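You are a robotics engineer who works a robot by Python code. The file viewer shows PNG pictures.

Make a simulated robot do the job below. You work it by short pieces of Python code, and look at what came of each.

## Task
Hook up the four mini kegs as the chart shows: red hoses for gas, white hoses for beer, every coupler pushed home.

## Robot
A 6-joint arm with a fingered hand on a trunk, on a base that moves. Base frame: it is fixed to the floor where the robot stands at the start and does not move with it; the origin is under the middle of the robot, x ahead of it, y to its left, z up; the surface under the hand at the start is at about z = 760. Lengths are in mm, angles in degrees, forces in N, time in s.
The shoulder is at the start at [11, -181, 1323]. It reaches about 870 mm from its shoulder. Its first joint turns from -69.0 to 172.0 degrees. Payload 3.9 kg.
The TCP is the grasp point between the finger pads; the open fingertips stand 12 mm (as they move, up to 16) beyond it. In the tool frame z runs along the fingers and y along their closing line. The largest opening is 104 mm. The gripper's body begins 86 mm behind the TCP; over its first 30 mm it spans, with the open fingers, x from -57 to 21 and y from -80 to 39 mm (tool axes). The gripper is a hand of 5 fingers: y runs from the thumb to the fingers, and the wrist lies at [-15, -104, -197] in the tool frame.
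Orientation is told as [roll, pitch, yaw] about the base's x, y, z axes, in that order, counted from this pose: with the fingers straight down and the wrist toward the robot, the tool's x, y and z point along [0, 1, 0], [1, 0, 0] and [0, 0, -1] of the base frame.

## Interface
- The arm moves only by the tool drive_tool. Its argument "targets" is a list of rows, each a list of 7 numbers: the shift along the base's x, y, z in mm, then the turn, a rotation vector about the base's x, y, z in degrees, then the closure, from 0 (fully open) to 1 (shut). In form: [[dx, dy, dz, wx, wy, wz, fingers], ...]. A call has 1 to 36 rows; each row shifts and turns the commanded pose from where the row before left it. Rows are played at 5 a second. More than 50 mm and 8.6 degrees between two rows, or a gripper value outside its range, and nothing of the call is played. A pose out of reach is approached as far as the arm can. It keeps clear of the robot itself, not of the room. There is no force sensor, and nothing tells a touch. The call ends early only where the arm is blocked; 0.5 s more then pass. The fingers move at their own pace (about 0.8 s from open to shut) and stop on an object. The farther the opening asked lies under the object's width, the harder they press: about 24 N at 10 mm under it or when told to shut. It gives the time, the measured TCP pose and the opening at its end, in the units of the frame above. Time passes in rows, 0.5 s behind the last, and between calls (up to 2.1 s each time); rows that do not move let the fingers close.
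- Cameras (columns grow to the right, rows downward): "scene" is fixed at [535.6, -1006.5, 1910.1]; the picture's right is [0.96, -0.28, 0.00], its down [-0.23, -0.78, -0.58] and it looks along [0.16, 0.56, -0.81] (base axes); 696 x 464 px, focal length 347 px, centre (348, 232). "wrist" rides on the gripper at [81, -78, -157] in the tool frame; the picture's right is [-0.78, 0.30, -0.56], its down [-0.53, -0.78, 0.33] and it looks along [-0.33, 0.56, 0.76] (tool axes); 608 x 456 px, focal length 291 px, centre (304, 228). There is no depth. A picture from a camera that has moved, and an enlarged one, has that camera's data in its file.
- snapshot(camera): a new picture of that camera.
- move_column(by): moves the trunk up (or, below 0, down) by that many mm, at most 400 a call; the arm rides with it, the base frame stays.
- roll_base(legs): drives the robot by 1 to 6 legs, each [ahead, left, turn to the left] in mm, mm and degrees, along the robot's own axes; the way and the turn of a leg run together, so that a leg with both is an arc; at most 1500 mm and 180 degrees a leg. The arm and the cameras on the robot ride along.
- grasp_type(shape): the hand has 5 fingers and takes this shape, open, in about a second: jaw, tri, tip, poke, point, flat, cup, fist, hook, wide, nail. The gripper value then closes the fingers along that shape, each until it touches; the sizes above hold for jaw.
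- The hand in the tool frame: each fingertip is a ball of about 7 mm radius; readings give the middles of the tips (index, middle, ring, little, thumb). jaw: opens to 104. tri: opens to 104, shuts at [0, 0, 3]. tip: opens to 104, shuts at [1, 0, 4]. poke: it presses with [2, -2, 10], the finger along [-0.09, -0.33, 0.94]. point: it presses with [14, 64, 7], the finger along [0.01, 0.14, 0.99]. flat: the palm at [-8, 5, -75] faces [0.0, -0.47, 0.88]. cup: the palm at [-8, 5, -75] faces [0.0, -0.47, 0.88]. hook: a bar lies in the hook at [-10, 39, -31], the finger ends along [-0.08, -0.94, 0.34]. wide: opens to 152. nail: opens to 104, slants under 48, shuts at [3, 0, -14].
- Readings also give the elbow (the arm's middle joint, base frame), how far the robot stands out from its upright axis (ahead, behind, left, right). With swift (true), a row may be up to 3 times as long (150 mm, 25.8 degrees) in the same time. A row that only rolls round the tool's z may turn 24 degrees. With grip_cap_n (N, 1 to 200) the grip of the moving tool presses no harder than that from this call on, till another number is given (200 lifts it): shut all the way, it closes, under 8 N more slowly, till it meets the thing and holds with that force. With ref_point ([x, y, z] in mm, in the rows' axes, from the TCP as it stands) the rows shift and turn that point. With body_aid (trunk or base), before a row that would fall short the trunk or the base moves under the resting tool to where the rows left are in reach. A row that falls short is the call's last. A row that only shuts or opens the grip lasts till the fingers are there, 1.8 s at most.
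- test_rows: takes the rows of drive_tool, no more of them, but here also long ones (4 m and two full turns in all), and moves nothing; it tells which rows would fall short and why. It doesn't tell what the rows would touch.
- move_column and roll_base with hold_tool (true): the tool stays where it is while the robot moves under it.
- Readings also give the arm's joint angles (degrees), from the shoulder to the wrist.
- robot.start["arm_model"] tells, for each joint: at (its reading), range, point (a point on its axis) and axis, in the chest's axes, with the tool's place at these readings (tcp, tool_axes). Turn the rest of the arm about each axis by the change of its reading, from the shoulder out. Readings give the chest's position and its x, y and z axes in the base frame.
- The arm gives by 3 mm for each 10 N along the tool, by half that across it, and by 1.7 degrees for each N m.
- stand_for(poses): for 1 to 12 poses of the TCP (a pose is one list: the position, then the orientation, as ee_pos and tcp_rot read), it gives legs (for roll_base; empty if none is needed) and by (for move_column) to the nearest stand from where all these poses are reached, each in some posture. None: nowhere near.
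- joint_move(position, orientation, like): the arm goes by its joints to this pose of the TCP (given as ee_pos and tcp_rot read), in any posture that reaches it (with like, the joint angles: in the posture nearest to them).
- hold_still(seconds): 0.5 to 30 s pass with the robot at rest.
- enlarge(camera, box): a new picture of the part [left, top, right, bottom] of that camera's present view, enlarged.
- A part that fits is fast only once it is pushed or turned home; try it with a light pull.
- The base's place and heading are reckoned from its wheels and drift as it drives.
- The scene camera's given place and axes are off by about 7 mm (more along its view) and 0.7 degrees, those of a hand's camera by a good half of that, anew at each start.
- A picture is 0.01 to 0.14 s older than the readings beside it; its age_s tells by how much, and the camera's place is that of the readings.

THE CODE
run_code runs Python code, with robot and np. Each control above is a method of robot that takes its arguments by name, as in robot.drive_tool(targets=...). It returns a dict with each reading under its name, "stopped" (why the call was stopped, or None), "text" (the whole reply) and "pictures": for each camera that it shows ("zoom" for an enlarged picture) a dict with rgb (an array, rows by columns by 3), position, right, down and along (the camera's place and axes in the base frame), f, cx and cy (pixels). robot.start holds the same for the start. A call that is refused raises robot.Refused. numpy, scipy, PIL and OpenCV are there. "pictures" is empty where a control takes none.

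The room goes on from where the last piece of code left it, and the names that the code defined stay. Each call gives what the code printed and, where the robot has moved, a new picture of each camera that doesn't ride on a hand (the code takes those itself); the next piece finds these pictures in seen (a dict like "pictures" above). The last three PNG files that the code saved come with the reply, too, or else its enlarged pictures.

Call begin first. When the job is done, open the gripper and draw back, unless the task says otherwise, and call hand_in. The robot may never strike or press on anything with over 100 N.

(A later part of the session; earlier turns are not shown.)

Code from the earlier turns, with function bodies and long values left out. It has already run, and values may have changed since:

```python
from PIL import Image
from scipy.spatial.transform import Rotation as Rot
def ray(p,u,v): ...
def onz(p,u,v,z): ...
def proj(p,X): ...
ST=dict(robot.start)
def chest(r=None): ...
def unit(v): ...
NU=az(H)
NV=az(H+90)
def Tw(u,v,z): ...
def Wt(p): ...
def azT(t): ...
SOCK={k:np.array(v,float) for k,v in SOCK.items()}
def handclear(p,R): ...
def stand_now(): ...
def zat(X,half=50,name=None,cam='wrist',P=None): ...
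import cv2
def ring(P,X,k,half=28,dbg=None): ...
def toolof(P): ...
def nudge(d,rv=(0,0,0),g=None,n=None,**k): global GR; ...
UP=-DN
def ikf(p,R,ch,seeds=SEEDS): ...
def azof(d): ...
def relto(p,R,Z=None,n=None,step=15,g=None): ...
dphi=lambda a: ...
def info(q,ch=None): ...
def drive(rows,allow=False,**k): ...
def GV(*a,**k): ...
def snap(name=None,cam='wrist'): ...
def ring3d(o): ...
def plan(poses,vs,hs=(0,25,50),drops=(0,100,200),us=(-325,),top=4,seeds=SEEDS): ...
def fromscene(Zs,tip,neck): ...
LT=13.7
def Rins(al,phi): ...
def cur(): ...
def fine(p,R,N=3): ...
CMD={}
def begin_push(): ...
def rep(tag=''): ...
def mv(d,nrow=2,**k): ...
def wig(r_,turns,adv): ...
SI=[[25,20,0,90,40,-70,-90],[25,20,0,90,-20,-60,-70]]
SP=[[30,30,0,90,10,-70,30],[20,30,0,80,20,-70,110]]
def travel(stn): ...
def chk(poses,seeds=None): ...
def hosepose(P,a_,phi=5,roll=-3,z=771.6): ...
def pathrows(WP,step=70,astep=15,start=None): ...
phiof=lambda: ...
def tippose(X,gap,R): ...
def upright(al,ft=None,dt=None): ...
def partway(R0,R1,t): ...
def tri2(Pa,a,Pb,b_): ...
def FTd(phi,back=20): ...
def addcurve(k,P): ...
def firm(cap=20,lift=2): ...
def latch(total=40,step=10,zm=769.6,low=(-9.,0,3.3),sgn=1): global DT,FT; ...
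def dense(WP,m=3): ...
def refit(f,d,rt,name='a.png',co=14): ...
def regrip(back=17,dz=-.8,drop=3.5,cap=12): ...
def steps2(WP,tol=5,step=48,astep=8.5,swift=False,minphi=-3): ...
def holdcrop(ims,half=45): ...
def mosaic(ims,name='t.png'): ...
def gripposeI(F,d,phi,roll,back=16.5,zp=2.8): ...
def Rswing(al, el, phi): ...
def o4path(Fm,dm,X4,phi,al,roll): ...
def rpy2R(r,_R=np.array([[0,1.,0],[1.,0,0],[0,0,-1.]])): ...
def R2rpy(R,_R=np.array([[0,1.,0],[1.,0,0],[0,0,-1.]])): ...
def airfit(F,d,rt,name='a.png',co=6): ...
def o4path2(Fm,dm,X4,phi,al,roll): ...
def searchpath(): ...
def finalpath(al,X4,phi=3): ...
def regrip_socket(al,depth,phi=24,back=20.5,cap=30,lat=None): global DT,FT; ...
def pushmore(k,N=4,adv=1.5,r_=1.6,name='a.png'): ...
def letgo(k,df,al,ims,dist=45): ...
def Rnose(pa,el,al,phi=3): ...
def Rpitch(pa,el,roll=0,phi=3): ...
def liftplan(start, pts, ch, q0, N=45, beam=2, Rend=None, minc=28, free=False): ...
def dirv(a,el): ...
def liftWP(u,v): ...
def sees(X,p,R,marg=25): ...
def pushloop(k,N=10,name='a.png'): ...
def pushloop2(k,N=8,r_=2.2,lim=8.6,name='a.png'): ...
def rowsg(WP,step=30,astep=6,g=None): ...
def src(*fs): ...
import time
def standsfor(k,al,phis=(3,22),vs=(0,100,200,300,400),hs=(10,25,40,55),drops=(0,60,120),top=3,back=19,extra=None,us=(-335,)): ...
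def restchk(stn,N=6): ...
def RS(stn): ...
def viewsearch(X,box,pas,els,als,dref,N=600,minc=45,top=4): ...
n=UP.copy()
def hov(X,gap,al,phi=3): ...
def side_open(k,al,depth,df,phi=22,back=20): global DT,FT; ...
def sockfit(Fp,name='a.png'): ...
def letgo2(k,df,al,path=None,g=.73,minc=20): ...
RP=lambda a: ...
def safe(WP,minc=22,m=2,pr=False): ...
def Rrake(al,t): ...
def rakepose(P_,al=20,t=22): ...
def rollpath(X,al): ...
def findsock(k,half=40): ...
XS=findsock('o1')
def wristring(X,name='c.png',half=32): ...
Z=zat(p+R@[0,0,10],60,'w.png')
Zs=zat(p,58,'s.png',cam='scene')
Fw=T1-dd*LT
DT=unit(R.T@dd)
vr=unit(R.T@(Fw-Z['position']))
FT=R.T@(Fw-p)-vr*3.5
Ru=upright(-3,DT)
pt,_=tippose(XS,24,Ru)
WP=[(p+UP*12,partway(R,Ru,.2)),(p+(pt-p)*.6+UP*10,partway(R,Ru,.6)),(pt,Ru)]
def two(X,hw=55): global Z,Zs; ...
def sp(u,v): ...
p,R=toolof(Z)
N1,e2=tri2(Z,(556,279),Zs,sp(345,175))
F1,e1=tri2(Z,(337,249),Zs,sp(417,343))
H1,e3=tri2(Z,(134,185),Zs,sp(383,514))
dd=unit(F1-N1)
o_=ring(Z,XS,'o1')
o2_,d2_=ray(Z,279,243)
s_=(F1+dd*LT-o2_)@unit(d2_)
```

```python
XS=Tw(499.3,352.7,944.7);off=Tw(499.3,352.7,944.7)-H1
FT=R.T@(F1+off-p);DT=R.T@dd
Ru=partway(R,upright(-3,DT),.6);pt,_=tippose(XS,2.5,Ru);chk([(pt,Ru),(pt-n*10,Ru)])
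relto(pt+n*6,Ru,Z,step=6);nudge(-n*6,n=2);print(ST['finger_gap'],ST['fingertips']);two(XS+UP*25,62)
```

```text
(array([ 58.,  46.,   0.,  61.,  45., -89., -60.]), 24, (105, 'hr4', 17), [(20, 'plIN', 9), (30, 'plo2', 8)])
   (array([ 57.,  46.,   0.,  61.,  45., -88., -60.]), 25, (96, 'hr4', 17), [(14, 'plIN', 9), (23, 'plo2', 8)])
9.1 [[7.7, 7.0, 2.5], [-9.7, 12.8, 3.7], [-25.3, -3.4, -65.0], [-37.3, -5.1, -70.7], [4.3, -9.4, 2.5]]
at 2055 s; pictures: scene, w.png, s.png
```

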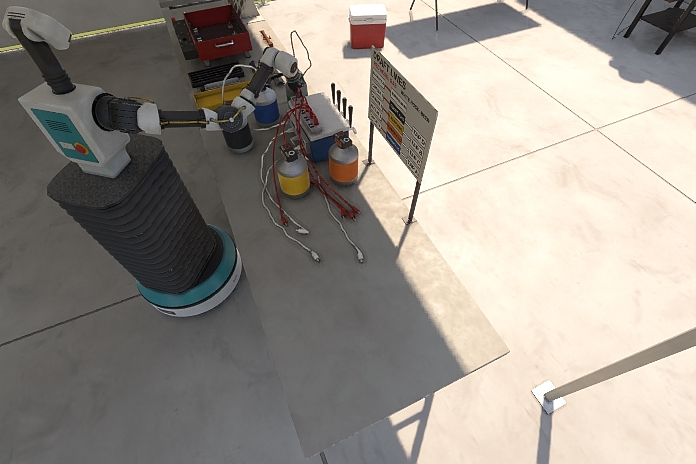

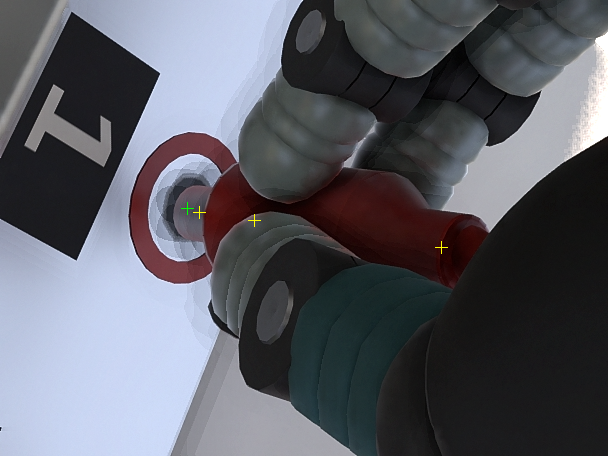

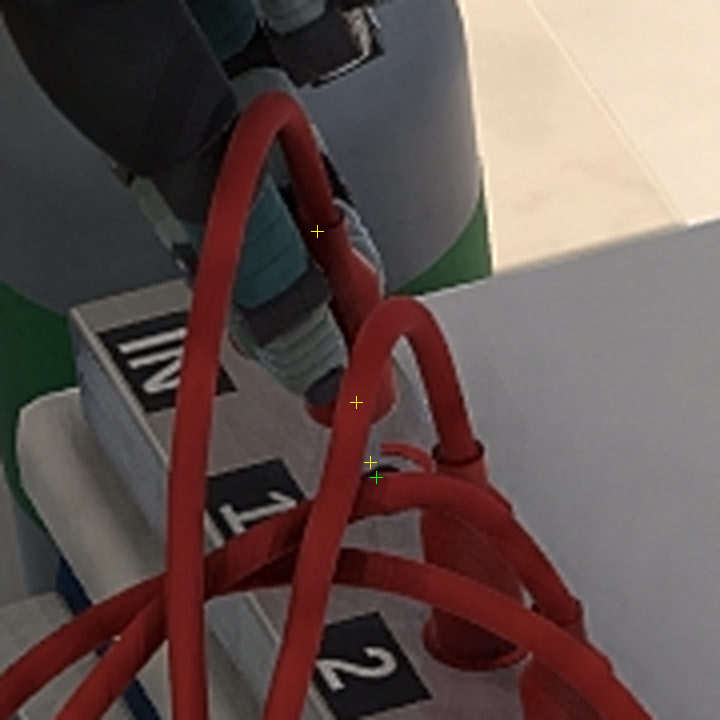

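```python
p,R=cur();vr=unit(XS-Z['position']);print(Wt(vr+NU*300.7));FT=FT-R.T@vr*2.8
nudge(vr*2.8+NV*.5,n=2);begin_push();ims=[];rep('start')
for i in range(3):
    mv(-n*2.8,2);g_,df,sd=rep();holdcrop(ims,60)
    if df>2.5: break
mosaic(ims,'a.png');two(XS+UP*25,62)
```

```text
[ 0.6  0.2 -0.7]
  start tip 2.7 deficit -0.1 side [0.1 0.8 0. ] lat [-0.5 -0.1  0. ] gap 9.1 idx [7.7 7.  2.5] th [ 4.3 -9.4  2.5]
   tip 1.8 deficit 1.8 side [-1.1  0.5  0. ] lat [-1.6 -0.4  0. ] gap 9.1 idx [7.7 7.  2.5] th [ 4.3 -9.4  2.5]
t2058.3 gap 9.1 [7.7, 7.0, 2.5] [-9.7, 12.8, 3.7] [4.3, -9.4, 2.5]
   tip -2.0 deficit 0.7 side [-0.4 -0.4  0. ] lat [-0.9 -1.2  0. ] gap 8.7 idx [8.  7.5 2.2] th [ 4.3 -9.4  2.5]
t2059.2 gap 8.7 [8.0, 7.5, 2.2] [-9.7, 12.8, 3.7] [4.3, -9.4, 2.5]
   tip -3.6 deficit 1.9 side [-0.2  0.5  0. ] lat [-0.7 -0.3  0. ] gap 7.5 idx [8.2 6.1 2.2] th [ 5.2 -8.5  2.2]
t2060.2 gap 7.5 [8.2, 6.1, 2.2] [-9.7, 12.8, 3.7] [5.2, -8.5, 2.2]
at 2060 s; pictures: scene, a.png, w.png, s.png
```

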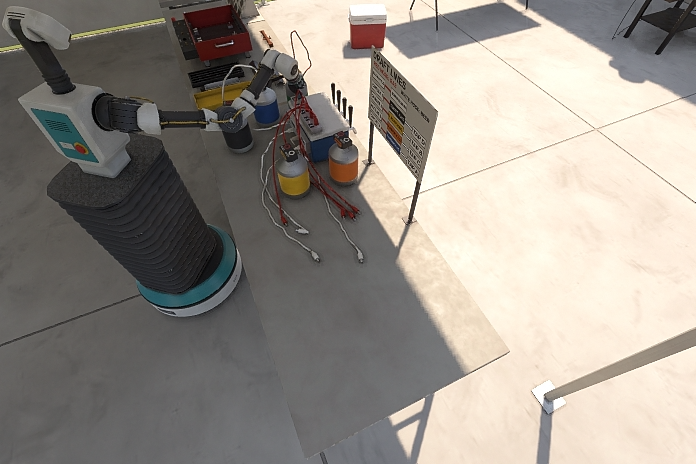

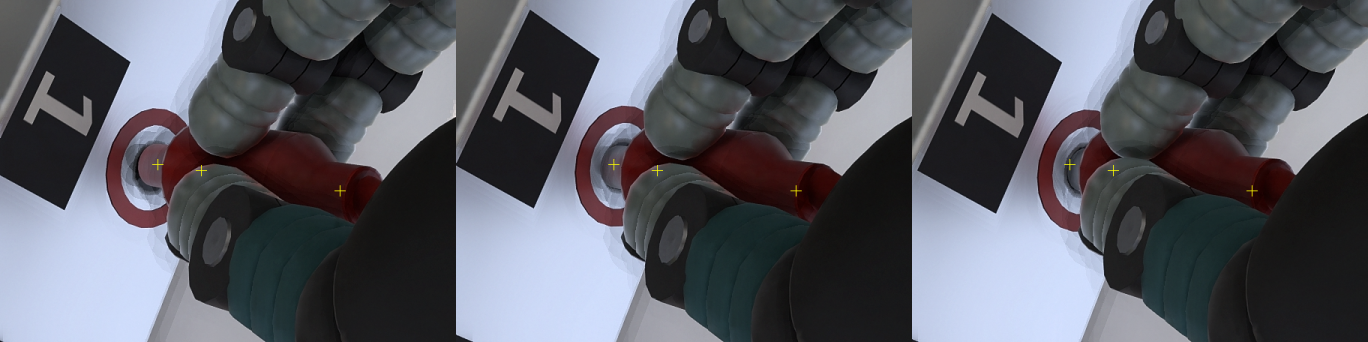

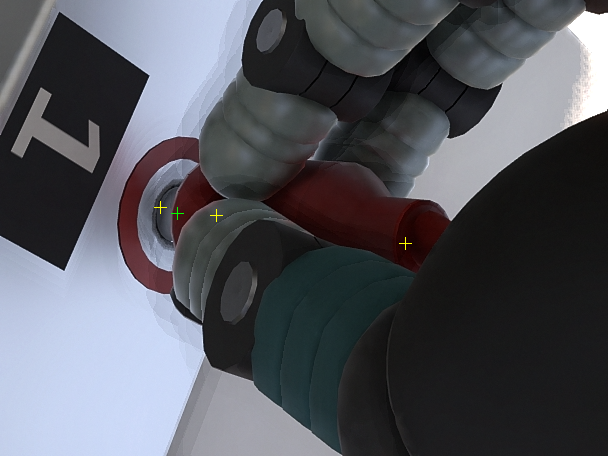

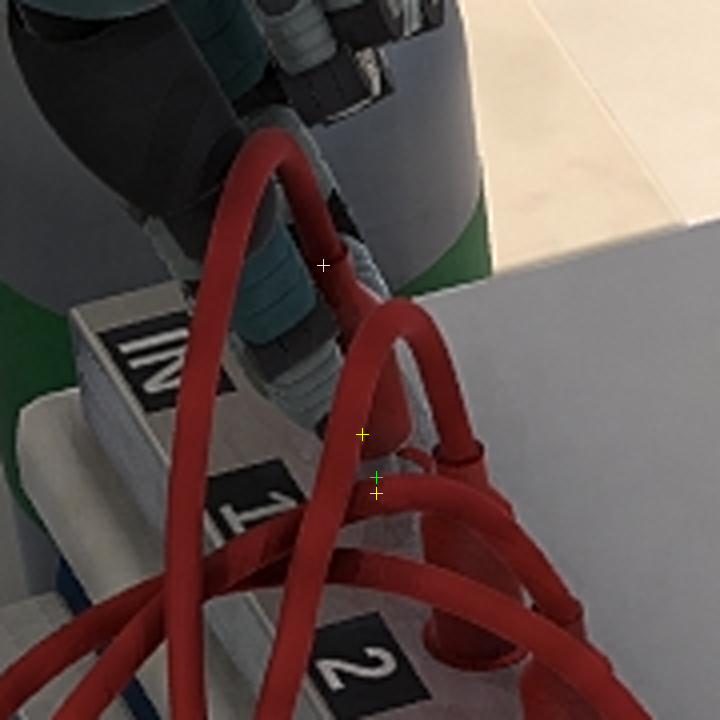

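```python
ims=[]
for i in range(3):
    mv(NU*1.2-n*(1.8 if i<2 else 1.2),2);g_,df,sd=rep();holdcrop(ims,60)
    if df>3 or ST['finger_gap']<5: break
mosaic(ims,'a.png');two(XS+UP*25,62)
```

```text
tip -3.9 deficit 3.4 side [-1.4  1.3  0. ] lat [-0.6  0.6  0. ] gap 7.5 idx [8.2 6.1 2.2] th [ 5.2 -8.5  2.2]
t2060.7 gap 7.5 [8.2, 6.1, 2.2] [-9.7, 12.8, 3.7] [5.2, -8.5, 2.2]
at 2061 s; pictures: scene, a.png, w.png, s.png
```

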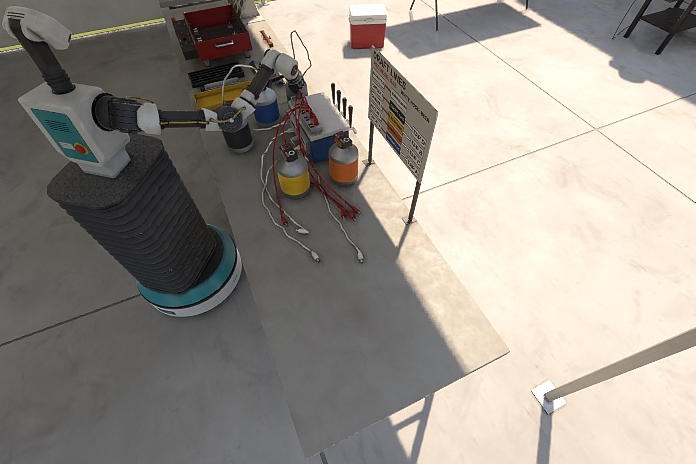

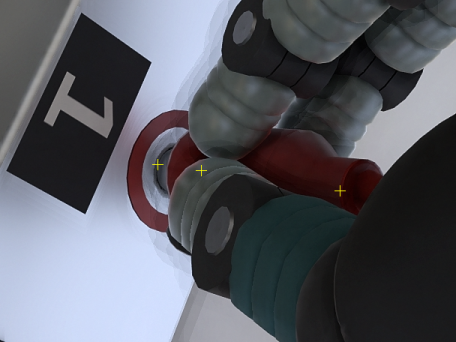

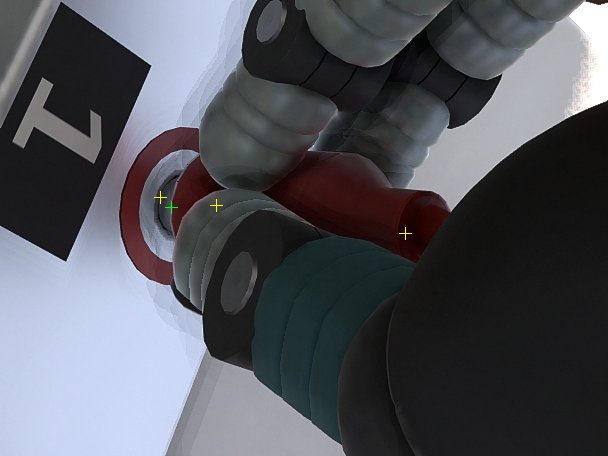

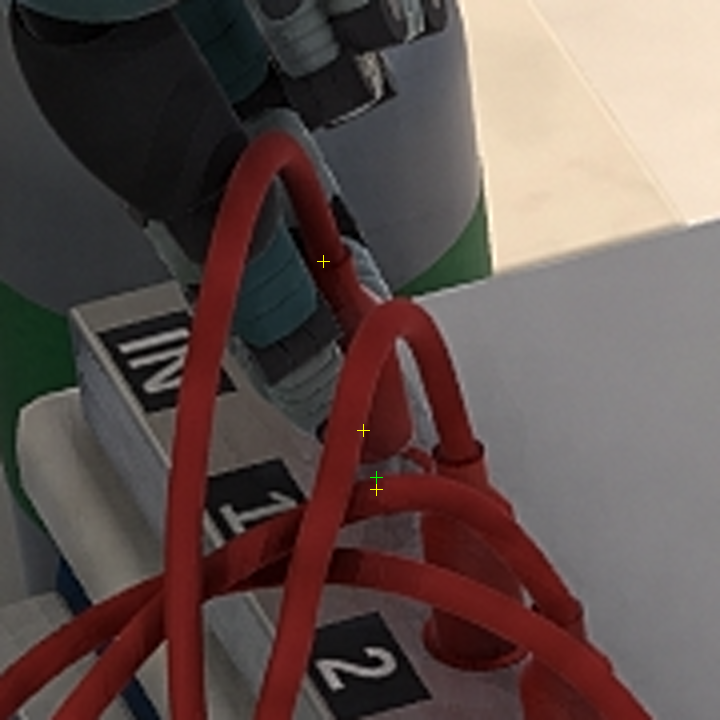

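```python
def rot_about(P_,rv,nrow=4):
    p,R=cur();Q=Rot.from_rotvec(rv,degrees=True).as_matrix();d_=P_+Q@(p-P_)-p;CMD['p']=CMD['p']+d_;nudge(d_,rv,n=nrow)
mv(n*1.5,2);ax=np.cross(UP,NU)
p,R=cur();Q=Rot.from_rotvec(ax*7,degrees=True).as_matrix();chk([(XS+Q@(p-XS),Q@R)])
rot_about(XS,ax*7);ims=[];g_,df,sd=rep();holdcrop(ims,60)
for i in range(2):
    wig(1.0,1,1.8 if df<2.8 else 0);g_,df,sd=rep();holdcrop(ims,60)
    if ST['finger_gap']<5: break
mosaic(ims,'a.png');two(XS+UP*25,62)
```

```text
(array([ 73.,  42.,   0.,  39.,  38., -90., -68.]), 14, (99, 'hr4', 17), [(11, 'plIN', 9), (22, 'plo2', 8)])
   tip -3.8 deficit 1.9 side [0.9 1.  0. ] lat [1.  0.3 0. ] gap 7.2 idx [8.7 6.5 2.6] th [ 5.2 -8.5  2.2]
t2062.6 gap 7.2 [8.7, 6.5, 2.6] [-8.8, 13.9, 4.8] [5.2, -8.5, 2.2]
   tip -5.3 deficit 2.1 side [-0.1  1.   0. ] lat [0.3 0.3 0. ] gap 5.7 idx [8.5 6.3 2. ] th [ 5.2 -8.5  2.2]
t2064.5 gap 5.7 [8.5, 6.3, 2.0] [-8.0, 13.8, 5.1] [5.2, -8.5, 2.2]
   tip -7.7 deficit 1.5 side [0.4 0.9 0. ] lat [0.7 0.3 0. ] gap 5.7 idx [8.5 6.3 2. ] th [ 5.2 -8.5  2.2]
t2066.1 gap 5.7 [8.5, 6.3, 2.0] [-8.0, 13.8, 5.1] [5.2, -8.5, 2.2]
at 2066 s; pictures: scene, a.png, w.png, s.png
```

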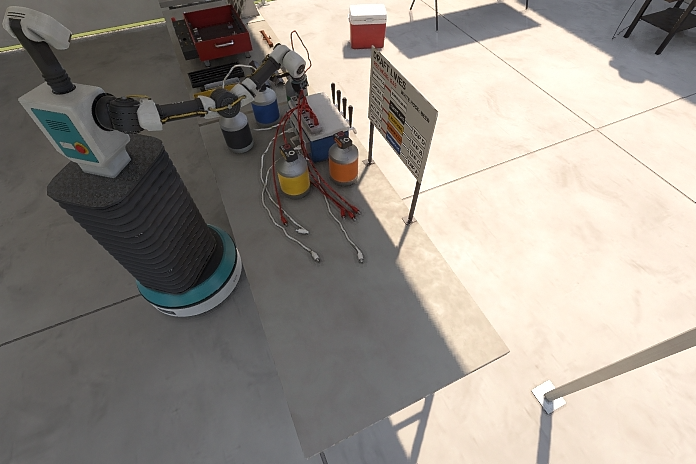

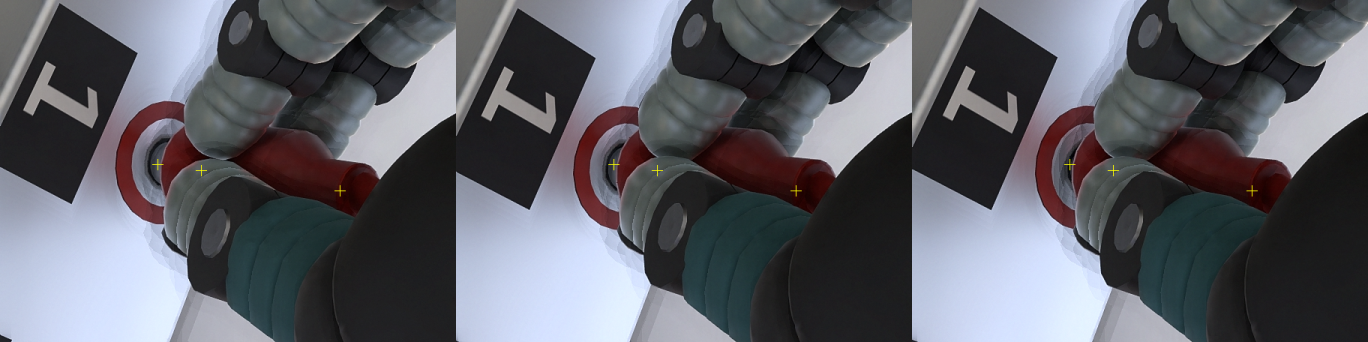

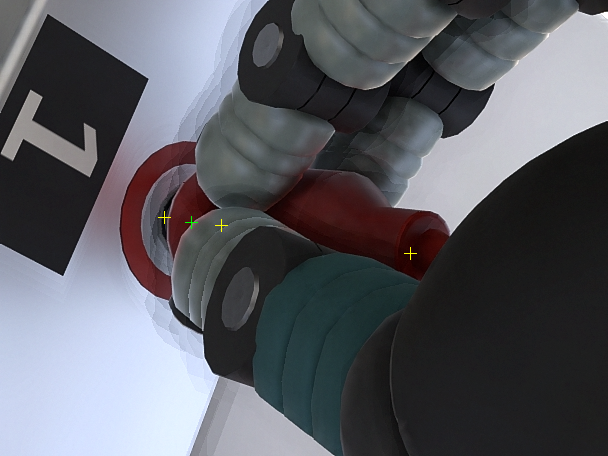

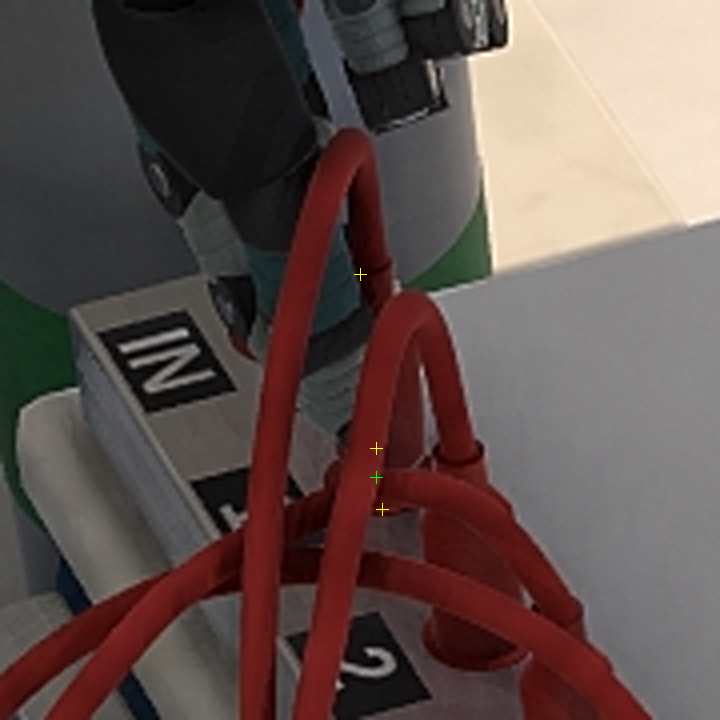

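```python
wig(1.0,1,1.6);g_,df,sd=rep()
if df>1: mv(n*(df-.7),2)
al=-9;Fp=XS+n*5.5
def sidepose(Fp,al,phi,back=20,zp=3.5):
    Rn=Rins(al,phi);return Fp-Rn@(np.array([0,0,zp])+back*dphi(phi)),Rn
WP=[sidepose(Fp,-5,65,23,6),sidepose(Fp,-7,45,22,5),sidepose(Fp,al,24,20,3.5)];safe(WP,pr=True)
nudge([0,0,0],g=.76);drive(rowsg(WP,step=8,astep=5));fine(*WP[-1],N=2);FT,DT=FTd(24,20),dphi(24)
F_,d_,Z=sockfit(Fp)
```

```text
tip -8.3 deficit 2.5 side [0.6 0.4 0. ] lat [ 1.  -0.2  0. ] gap 5.7 idx [8.5 6.3 2. ] th [ 5.2 -8.5  2.2]
[ 58.  47.   0.  58.  49. -85. -61.] (88, 'hr4', 17) (11, 'plIN', 9)
[ 46.  52.   0.  70.  55. -76. -55.] (82, 'hr4', 17) (13, 'plIN', 9)
[ 35.  55.   0.  81.  51. -66. -50.] (85, 'hr4', 17) (12, 'plIN', 9)
[ 25.  56.   0.  88.  42. -56. -44.] (87, 'hr3', 17) (12, 'plIN', 9)
[ 18.  54.   0.  92.  28. -47. -39.] (82, 'hr2', 17) (13, 'plIN', 9)
[ 14.  51.   0.  92.  11. -39. -33.] (69, 'kegs', 15) (14, 'plIN', 9)
path: arm (69, 'kegs', 15) hand (11, 'plIN', 9) score 27
  fine [ 0.9  0.7 -0.8] [-0.2  0.   0.3]
0.41 [500.4 355.  948. ] tilt 0.1 tool [21.3  1.6 12.4]
0.35 [499.9 351.1 951.9] tilt 1.3 tool [17.7 -2.3 11. ]
0.34 [500.6 354.9 952. ] tilt 2.6 tool [17.6  1.5 11. ]
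at 2076 s; pictures: scene, a.png
```

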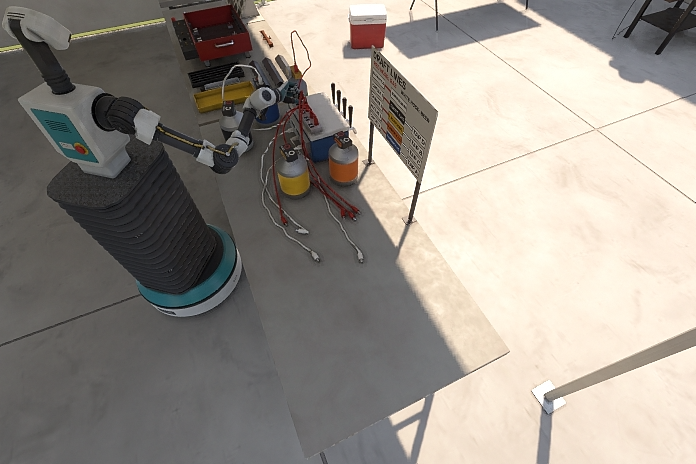

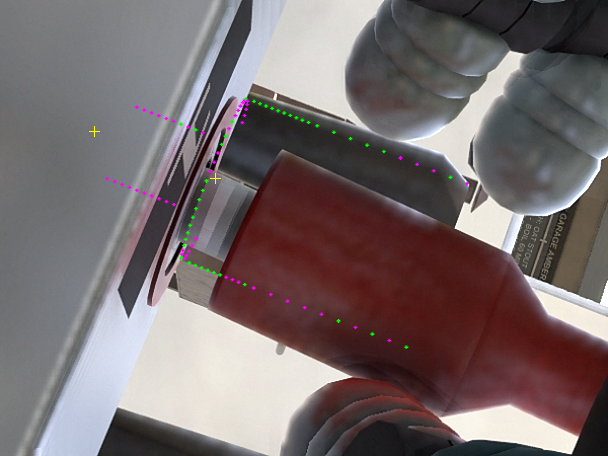

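```python
p,R=cur();F_,d_,Z=sockfit(Fp-R[:,1]*3.5+n*1.5)
p,R=toolof(Z);ft=R.T@(F_-p);dt=R.T@d_;print(ft,dt,'pinch',ft-dt*ft[0]/dt[0])
```

```text
0.66 [499.8 351.2 953.1] tilt 3.7 tool [16.7 -2.3 10.4]
0.66 [499.8 351.2 953.1] tilt 3.6 tool [16.7 -2.3 10.4]
0.35 [496.  349.1 953.6] tilt 3.4 tool [17.6 -5.   7.1]
[16.7 -2.3 10.4] [0.9 0.1 0.4] pinch [ 0.  -3.6  3. ]
at 2076 s; pictures: a.png
```

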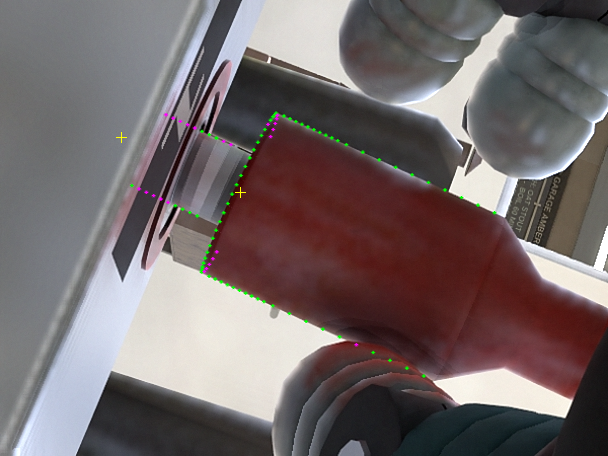

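```python
p,R=cur();nudge(-R[:,1]*2.2+n*1.6,n=2);nudge([0,0,0],g=1.,grip_cap_n=30);print(ST['finger_gap'],ST['fingertips'])
ims=[];holdcrop(ims);mosaic(ims,'b.png')
if ST['finger_gap']>8: begin_push();g_,df=pushloop2('o1',N=10)
```

```text
14.6 [[7.8, 14.4, 3.6], [-8.7, 10.3, 5.3], [-25.4, -7.1, -55.5], [-36.3, -7.8, -62.4], [-0.3, -19.1, 2.4]]
t2077.9 gap 14.6 [7.8, 14.4, 3.6] [-8.7, 10.3, 5.3] [-0.3, -19.1, 2.4]
  now tip -6.5 deficit -0.1 side [0.3 0.2 0. ] lat [ 0.4 -1.1  0. ] gap 12.8 idx [ 8.  11.9  3.9] th [  0. -16.   1.]
   tip -7.1 deficit 1.1 side [-0.4 -0.   0. ] lat [-0.3 -1.1  0. ] gap 11.4 idx [ 8.  11.9  3.9] th [ -0.3 -14.2   2.1]
   tip -8.2 deficit 1.8 side [-1.7  0.3  0. ] lat [-1.4 -0.8  0. ] gap 11.3 idx [ 8.  11.9  3.9] th [ -1.2 -14.6   1.8]
   tip -8.6 deficit 3.2 side [-1.6  1.6  0. ] lat [-1.4  0.4  0. ] gap 11.3 idx [ 6.7 12.3  4.3] th [ -1.2 -14.6   1.8]
   tip -9.5 deficit 4.1 side [-1.9  0.6  0. ] lat [-1.5 -0.5  0. ] gap 11.0 idx [ 6.7 12.3  4.3] th [ -1.2 -14.6   1.8]
   tip -9.4 deficit 6.0 side [-1.3  0.9  0. ] lat [-0.8 -0.2  0. ] gap 11.0 idx [ 6.7 12.3  4.3] th [ -0.2 -13.3   2. ]
   tip -10.7 deficit 6.5 side [-1.2  0.4  0. ] lat [-0.7 -0.6  0. ] gap 10.4 idx [ 6.7 12.3  4.3] th [ -0.2 -13.3   2. ]
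   tip -11.9 deficit 7.1 side [-0.3  1.8  0. ] lat [0.3 0.8 0. ] gap 10.6 idx [ 6.7 12.3  4.3] th [ -1.  -14.3   1.8]
   tip -15.1 deficit 5.7 side [-1.   1.8  0. ] lat [-0.5  0.8  0. ] gap 10.6 idx [ 7.5 11.3  3.6] th [ -1.  -14.3   1.8]
   tip -15.7 deficit 6.9 side [-1.1  1.6  0. ] lat [-0.5  0.7  0. ] gap 10.6 idx [ 7.4 11.6  4.1] th [ -1.  -14.3   1.8]
   tip -16.8 deficit 7.6 side [-0.5 -0.1  0. ] lat [ 0.2 -0.9  0. ] gap 10.1 idx [ 8.9 11.4  3.6] th [ -1.9 -13.7   2.3]
at 2096 s; pictures: scene, b.png, a.png
```

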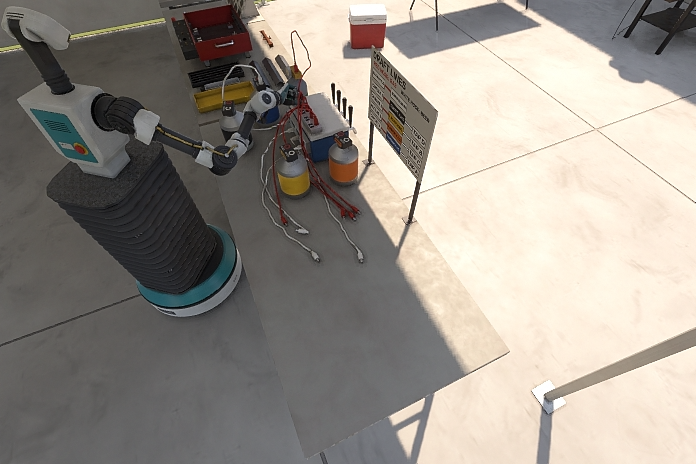

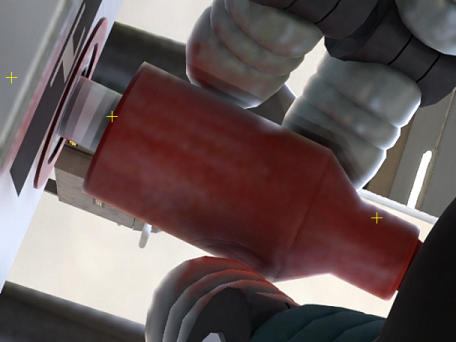

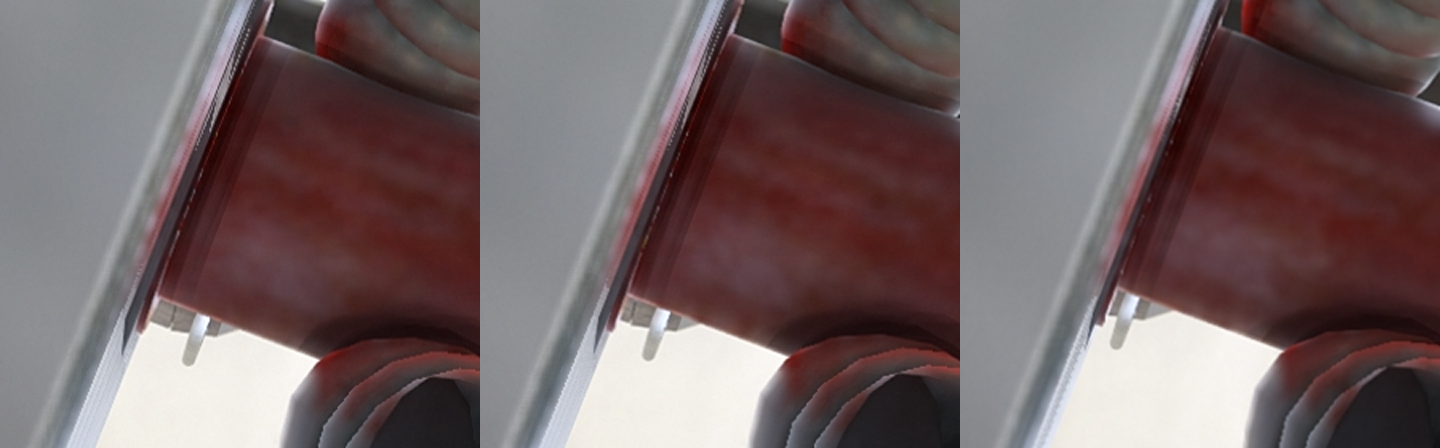

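```python
letgo2('o1',df,-12,path=[-azT(-9)*20+UP*4,-azT(-12)*42+UP*22]);Zs=zat(Tw(450,280,1000),70,'s.png',cam='scene')
```

```text
[ 10.  51.   0.  95.   7. -39. -28.] (55, 'kegs', 15) [(26, 'man', 9), (33, 'plIN', 9)]
[  8.  54.   0. 101.   6. -43. -24.] (47, 'kegs', 15) [(53, 'man', 9), (53, 'plIN', 9)]
at 2100 s; pictures: scene, a.png, s.png
```

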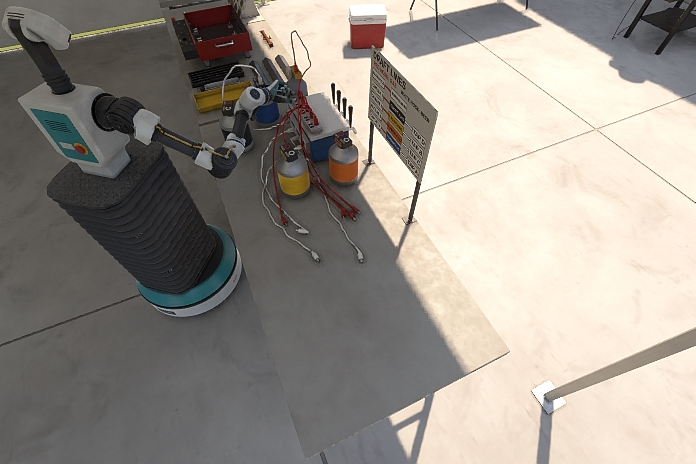

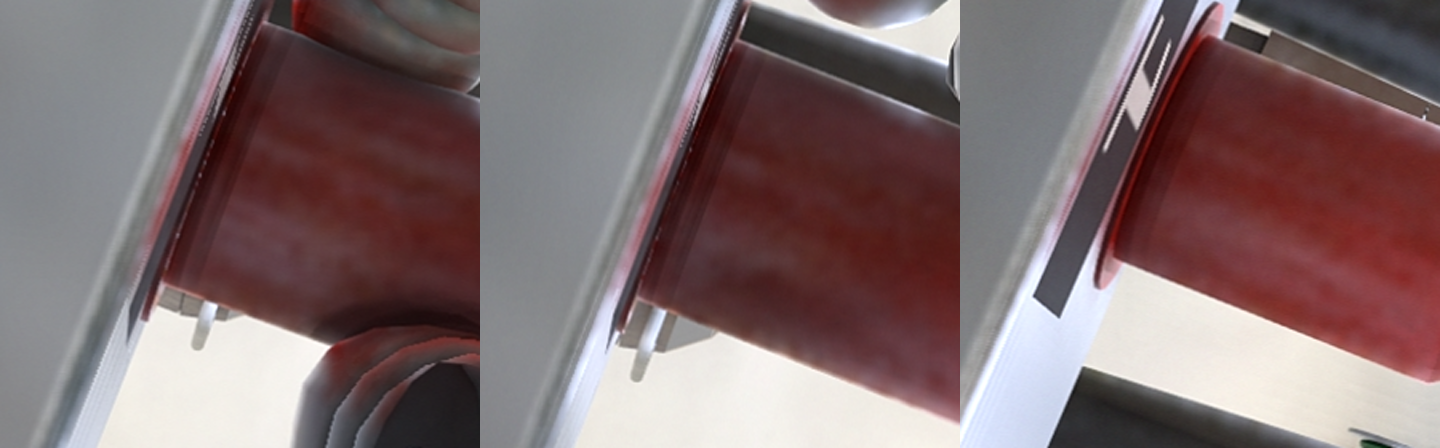

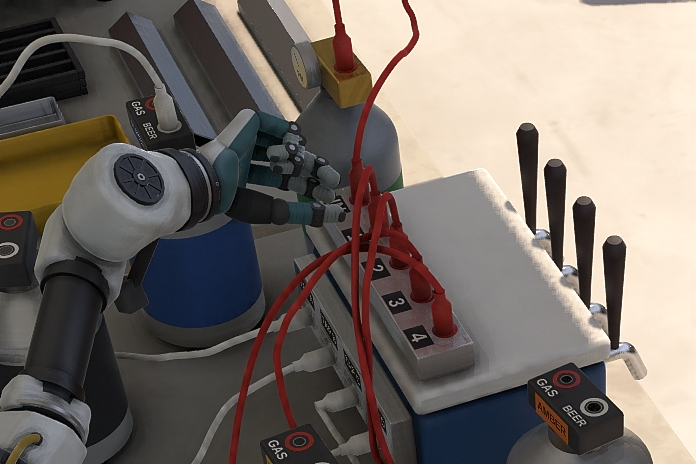

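```python
p,R=cur();ax=azT(-9+90);RP=lambda a:Rot.from_rotvec(ax*np.radians(a)).as_matrix()@R
WP=[(p+UP*40+azT(170)*10,RP(4)),(p+UP*110+azT(170)*20,RP(8)),(p+UP*170+azT(170)*20,RP(12))]
safe(WP);drive(rowsg(WP,step=30));W=snap('w.png');Zs1=zat(Tw(420,130,900),90,'s1.png',cam='scene');Zs=zat(Tw(390,-230,770),75,'s.png',cam='scene')
```

```text
path: arm (59, 'kegs', 15) hand (61, 'plIN', 9) score 10
at 2102 s; pictures: scene, w.png, s1.png, s.png
```

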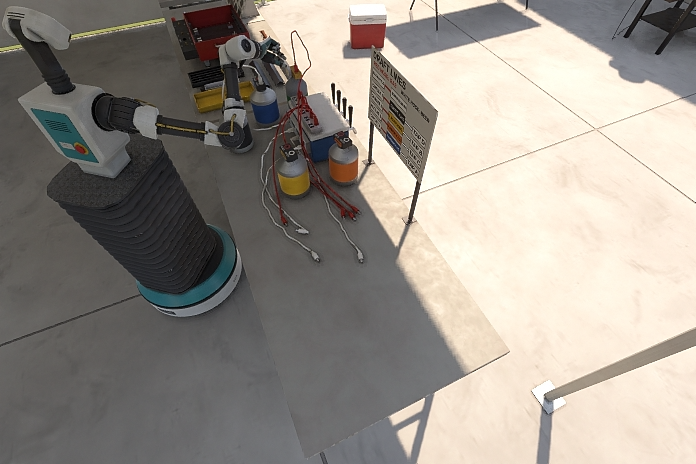

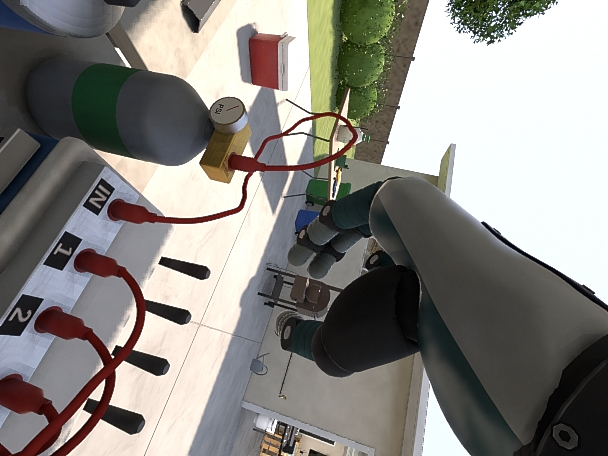

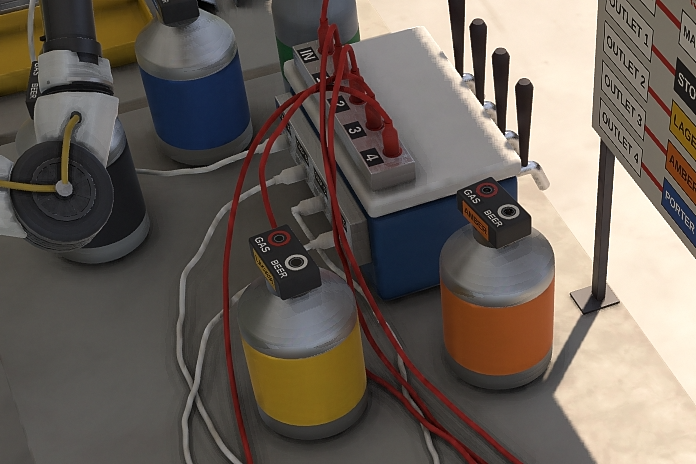

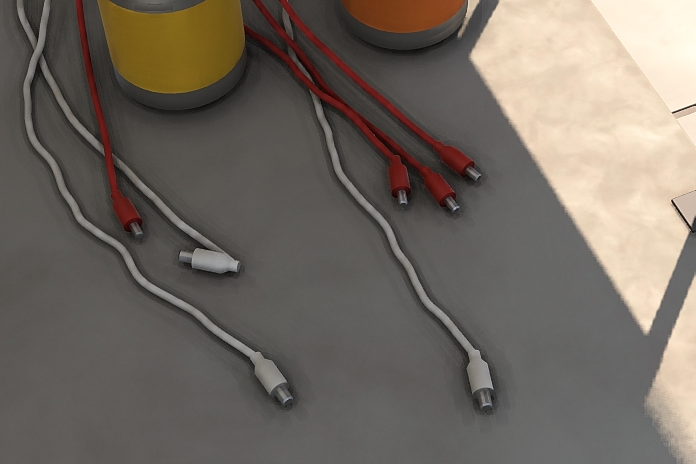

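```python
addcurve('r5',[(499,352,985),(497,340,1030),(475,290,1060),(450,230,1045),(435,170,980),(425,110,880),(428,30,800),(450,-60,775),(495,-170,770)])
def hangpose(X,ax_,gap=0,tilt=0):
    R=Rrake(ax_-90,tilt);return X+UP*(52+gap)-R@np.array([-24,0,3.]),R
t0=time.time()
for k in ('sG','lG','aG'):
    for al in (0,20,40,60,80):
        sp_=sidepose(SOCK[k]+n*5,al,23);hc=[h for h in handclear(*sp_) if h[1]!='keg'+k[0]][:1]
        hp=hangpose(SOCK[k],al+70);print(k,al,handclear(*sp_)[:2])
        vs=np.round((Wt(SOCK[k])[1]+np.array([-650,-500,-350,-200,-50,100]))/50)*50
        o=plan([sp_,(sp_[0]-azT(al)*45+UP*20,sp_[1]),hp],vs,hs=(10,30,50,70),drops=(0,100),us=(-330,),seeds=SI[:1]+SP,top=1)
print(time.time()-t0)
```

```text
sG 0 [(26, 'kegs', 8), (130, 'hw1', 9)]
   (-19.3, -19, (143, 'kegs', 16), (-330, np.float64(100.0), 70, 0), [[3, 1, 107, -40, -48, -35], [2, -10, 113, -45, -49, -43], [40, 4, 79, -36, -112, 71]])
sG 20 [(26, 'kegs', 8), (146, 'hw1', 9)]
   (3.2, 3, (137, 'kegs', 16), (-330, np.float64(100.0), 70, 0), [[-5, 15, 117, -10, -42, -50], [-8, 6, 126, -12, -48, -58], [34, 5, 90, -31, -106, 54]])
sG 40 [(26, 'kegs', 8), (162, 'hw1', 9)]
   (7.1, 7, (138, 'kegs', 16), (-330, np.float64(100.0), 70, 0), [[-13, 37, 119, 21, -29, -60], [-21, 40, 127, 10, -30, -47], [29, 8, 99, -20, -102, 39]])
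sG 60 [(26, 'kegs', 8), (171, 'hw1', 11)]
   (-1.8, -2, (136, 'kegl', 7), (-330, np.float64(-50.0), 70, 100), [[25, 32, 105, 60, -56, -96], [17, 39, 116, 59, -53, -86], [57, 2, 75, -16, -96, 23]])
sG 80 [(27, 'kegs', 9), (112, 'hr2', 12)]
   (9.8, 10, (116, 'hr2', 17), (-330, np.float64(250.0), 50, 0), [[5, 52, 100, 118, -67, -145], [-6, 68, 104, 136, -58, -155], [19, 10, 122, 17, -103, -1]])
lG 0 [(29, 'kegl', 8), (139, 'hr3', 9)]
   (19.4, 19, (159, 'kegl', 16), (-330, np.float64(-300.0), 70, 0), [[11, 23, 90, -24, -42, -27], [10, 17, 99, -26, -49, -31], [55, 17, 48, -26, -94, 73]])
lG 20 [(25, 'kegl', 8), (154, 'hr3', 9)]
   (18.0, 18, (147, 'kegl', 16), (-330, np.float64(-300.0), 70, 0), [[3, 35, 96, 8, -30, -46], [-3, 36, 107, 1, -36, -39], [46, 19, 64, -17, -91, 55]])
lG 40 [(25, 'kegl', 8), (168, 'hr3', 9)]
   (11.8, 12, (134, 'kegl', 17), (-330, np.float64(-150.0), 50, 0), [[6, 44, 100, 81, -38, -112], [-6, 55, 112, 80, -27, -101], [37, 11, 87, -7, -90, 24]])
lG 60 [(25, 'kegl', 8), (176, 'hr4', 8)]
   (20.8, 21, (136, 'kegl', 17), (-330, np.float64(-150.0), 50, 0), [[19, 46, 81, 107, -63, -141], [7, 58, 91, 120, -54, -142], [35, 17, 92, 11, -89, 9]])
lG 80 [(25, 'kegl', 8), (163, 'kega', 1)]
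   (14.0, 14, (133, 'kegl', 17), (-330, np.float64(-300.0), 70, 100), [[30, 62, 67, 121, -77, -145], [14, 76, 74, 141, -69, -150], [44, 39, 91, 34, -95, 8]])
aG 0 [(25, 'kegl', 12), (29, 'kega', 9)]
aG 20 [(26, 'kega', 8), (94, 'kegl', 12)]
   (-6.7, -7, (132, 'kegl', 16), (-330, np.float64(-0.0), 50, 100), [[31, 61, 63, 99, -45, -124], [6, 79, 80, 122, -27, -122], [83, 32, 18, -7, -65, 21]])
aG 40 [(25, 'kega', 8), (106, 'sign', 8)]
aG 60 [(25, 'kega', 8), (65, 'sign', 0)]
aG 80 [(-6, 'sign', 0), (25, 'kega', 8)]
25.08406114578247
at 2102 s; pictures: none, as the robot has not moved
```

```python
t0=time.time()
def kegsurvey(k,als,dvs=(-500,-400,-300,-200,-100,0),hs=(30,45,60,75),drops=(0,70,140),tilt=40,top=2,dax=90):
    for al in als:
        sp_=sidepose(SOCK[k]+n*5,al,23);hp=hangpose(SOCK[k],al+dax,0,tilt);print(k,al,handclear(*sp_)[1],handclear(*hp)[:1])
        vs=[int(v) for v in np.round((Wt(SOCK[k])[1]+np.array(dvs))/50)*50]
        o=plan([sp_,(sp_[0]-azT(al)*40+UP*20,sp_[1]),hp],vs,hs=hs,drops=drops,us=(-330,),seeds=SI[:1]+SP[:1],top=top)
kegsurvey('sG',(20,40,60));kegsurvey('lG',(0,20,40));kegsurvey('aG',(0,15,30),drops=(70,140,210))
print(time.time()-t0)
```

```text
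sG 20 (146, 'hw1', 9) [(56, 'kegs', 8)]
   (4.8, 5, (127, 'kegs', 15), (-330, 150, 75, 0), [[-26, 38, 122, -26, -38, -9], [-27, 31, 131, -25, -44, -19], [-2, 8, 113, -56, -67, 61]])
   (-2.2, -2, (135, 'kegs', 16), (-330, 50, 75, 0), [[-2, 17, 111, -14, -42, -44], [-3, 10, 119, -16, -48, -49], [14, 2, 94, -63, -63, 62]])
sG 40 (162, 'hw1', 9) [(52, 'kegs', 8)]
   (9.9, 10, (137, 'kegs', 16), (-330, 50, 75, 0), [[-9, 36, 114, 17, -30, -55], [-16, 39, 123, 8, -32, -45], [5, 10, 107, -41, -50, 48]])
   (0.2, 0, (141, 'kegs', 16), (-330, -50, 75, 0), [[12, 20, 100, 23, -39, -77], [7, 19, 110, 18, -43, -72], [21, 3, 85, -49, -45, 51]])
sG 60 (171, 'hw1', 11) [(48, 'kegs', 8)]
   (16.6, 17, (137, 'kegs', 17), (-330, -50, 75, 70), [[15, 41, 105, 63, -44, -93], [6, 50, 116, 60, -38, -81], [21, 14, 106, -9, -51, 21]])
   (13.6, 14, (136, 'kegs', 17), (-330, -50, 75, 0), [[12, 35, 97, 67, -41, -106], [4, 41, 108, 63, -37, -95], [15, 12, 96, -14, -38, 26]])
lG 0 (139, 'hr3', 9) [(52, 'kegl', 8)]
   (29.0, 29, (154, 'kegl', 16), (-330, -250, 75, 0), [[-8, 41, 100, -24, -45, -4], [-8, 37, 109, -24, -53, -9], [16, 23, 84, -51, -76, 75]])
   (20.9, 21, (95, 'table', 18), (-330, -350, 75, 140), [[24, 33, 104, -10, -65, -34], [26, 27, 110, -14, -72, -39], [45, 17, 77, -54, -80, 58]])
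lG 20 (154, 'hr3', 9) [(55, 'kegl', 8)]
   (22.7, 23, (145, 'kegl', 16), (-330, -350, 75, 70), [[7, 44, 101, 8, -39, -37], [2, 47, 111, 4, -45, -30], [27, 22, 87, -40, -63, 57]])
   (17.5, 17, (146, 'kegl', 16), (-330, -350, 75, 0), [[6, 36, 91, 3, -29, -41], [1, 37, 101, -1, -36, -35], [22, 20, 77, -47, -55, 68]])
lG 40 (168, 'hr3', 9) [(55, 'kegl', 8)]
   (29.5, 30, (131, 'table', 18), (-330, -450, 75, 140), [[31, 44, 92, 49, -46, -78], [24, 51, 104, 45, -46, -66], [41, 23, 85, -19, -55, 34]])
   (26.3, 26, (137, 'kegl', 17), (-330, -450, 75, 70), [[27, 39, 84, 49, -39, -87], [19, 43, 97, 44, -40, -75], [35, 21, 76, -26, -44, 43]])
aG 0 (29, 'kega', 9) [(52, 'kega', 8)]
   (20.0, 24, (40, 'kegl', 13), (-330, -50, 45, 70), [[38, 35, 68, 41, -36, -87], [30, 37, 83, 34, -40, -74], [47, 21, 52, -41, -38, 57]])
   (16.7, 18, (35, 'kegl', 15), (-330, -150, 60, 70), [[28, 45, 70, 29, -30, -63], [19, 49, 83, 21, -34, -48], [44, 31, 51, -41, -45, 67]])
aG 15 (77, 'kegl', 12) [(54, 'kega', 8)]
   (23.8, 24, (59, 'kegl', 12), (-330, 50, 30, 140), [[60, 33, 56, 69, -60, -122], [50, 37, 75, 70, -61, -110], [54, 19, 68, 3, -42, 10]])
   (22.7, 32, (44, 'kegl', 12), (-330, -50, 45, 140), [[45, 46, 71, 69, -50, -105], [34, 53, 86, 69, -46, -92], [47, 29, 73, -5, -44, 27]])
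aG 30 (114, 'sign', 8) [(55, 'kega', 8)]
   (30.0, 31, (55, 'kegl', 12), (-330, -250, 60, 210), [[63, 50, 60, 72, -60, -111], [50, 59, 77, 77, -56, -98], [60, 37, 70, 6, -49, 18]])
   (27.3, 31, (51, 'kegl', 12), (-330, -150, 45, 210), [[71, 38, 56, 70, -68, -119], [61, 43, 74, 73, -68, -107], [63, 25, 72, 11, -51, 6]])
23.761096954345703
at 2102 s; pictures: none, as the robot has not moved
```

```python
f,d=fromscene(Zs,(478,178),(436,146));f4,d4=fromscene(Zs,(454,209),(421,169));f3,d3=fromscene(Zs,(403,203),(396,157))
NK=f-d*38;ax_=azof(-d);print(Wt(NK),ax_)
def pinchpose(NK,ax_,off=24,z=771.4,phi=0,roll=-3):
    return hosepose(NK+azT(ax_)*off,ax_,phi=phi,roll=roll,z=z)
pp,Rp=pinchpose(NK,ax_)
def holdat(u,v,z,ax_,tilt): return Tw(u,v,z),Rrake(ax_-90,tilt)
LW=[(pp+UP*70,Rp),holdat(480,-150,950,110,15),holdat(450,-130,1100,105,30),holdat(420,-100,1220,100,45)]
o=plan([(pp,Rp)]+LW,(-350,-300,-250,-200),hs=(45,55,65),drops=(130,170,210),us=(-325,),seeds=SP,top=4)
```

```text
scene plug [ 517.5 -209.6  769.3] -69.3 54
scene plug [ 485.3 -231.3  769.3] -81.7 55
scene plug [ 452.3 -206.9  769.3] -107.2 54
[ 504.1 -174.   769.3] 110.7
   (29.4, 29, (74, 'kegl', 15), (-325, -200, 45, 170), [[42, 32, 59, 20, -59, 9], [45, 35, 67, 21, -69, 11], [39, 42, 89, 22, -73, 21], [47, 39, 103, 9, -82, 26], [61, 24, 105, -12, -84, 18]])
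   (29.3, 29, (78, 'kegl', 15), (-325, -300, 55, 170), [[41, 35, 57, 16, -58, 19], [43, 38, 65, 18, -69, 20], [38, 44, 87, 17, -74, 30], [48, 39, 99, 2, -84, 30], [62, 25, 99, -21, -82, 21]])
   (28.6, 29, (84, 'kegl', 15), (-325, -350, 65, 170), [[33, 44, 59, 21, -57, 28], [34, 49, 68, 24, -67, 30], [24, 61, 90, 25, -69, 46], [38, 57, 101, 9, -83, 45], [58, 37, 99, -19, -84, 29]])
   (27.8, 28, (77, 'kegl', 15), (-325, -250, 55, 130), [[35, 37, 53, 21, -51, 17], [34, 42, 64, 23, -62, 20], [23, 53, 88, 23, -64, 36], [29, 55, 105, 11, -76, 45], [47, 37, 107, -12, -82, 31]])
at 2102 s; pictures: none, as the robot has not moved
```

```python
nudge([0,0,0],g=.74);travel((-320,-300,57,170));print(stand_now())
pv=pp+UP*65-azT(ax_)*75+NU*14;q1=ikf(pv,Rp,chest(),SP);print(info(q1));GV(pv,Rp,q1=q1,minc=15)
f1,d1,Z=refit(f+NU*14,d,4.0,'a.png',co=16);W=zat(f1-d1*40,110,'w.png')
```

```text
stand (-326, 247, 54.1, 0.0) None
t 2108.3 pos [589.1, 599.2, 1334.0] rot [18.4, -42.4, 32.4] gap 27.6 q [45.5, 29.2, 0.0, 105.5, 9.5, -71.0, 29.4] base [-60.5, 240.5, 62.3] stop None
stand (-324, -294, 57.6, 1.0) None
stand (-324, -293, 57.6, 170.0) None
(-324, -293, 57.6, 170.0)
q[38, 50, 0, 59, 32, -61, 15] T[536, -221, 836] det -0.65 d[-30, 86, -41] z[5, 2, -100] cl(79, 'sign', 16)
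t 2118.6 pos [859.6, -101.9, 833.8] rot [0.2, -2.9, 29.0] gap 27.6 q [36.7, 50.9, 0.0, 61.4, 32.2, -62.0, 16.3] base [18.6, -293.8, 65.8] stop None
plug [ 543.  -208.2  769.3] -66.9 score 0.71 tool [10.7  7.6 66.1]
at 2119 s; pictures: scene, a.png, w.png
```

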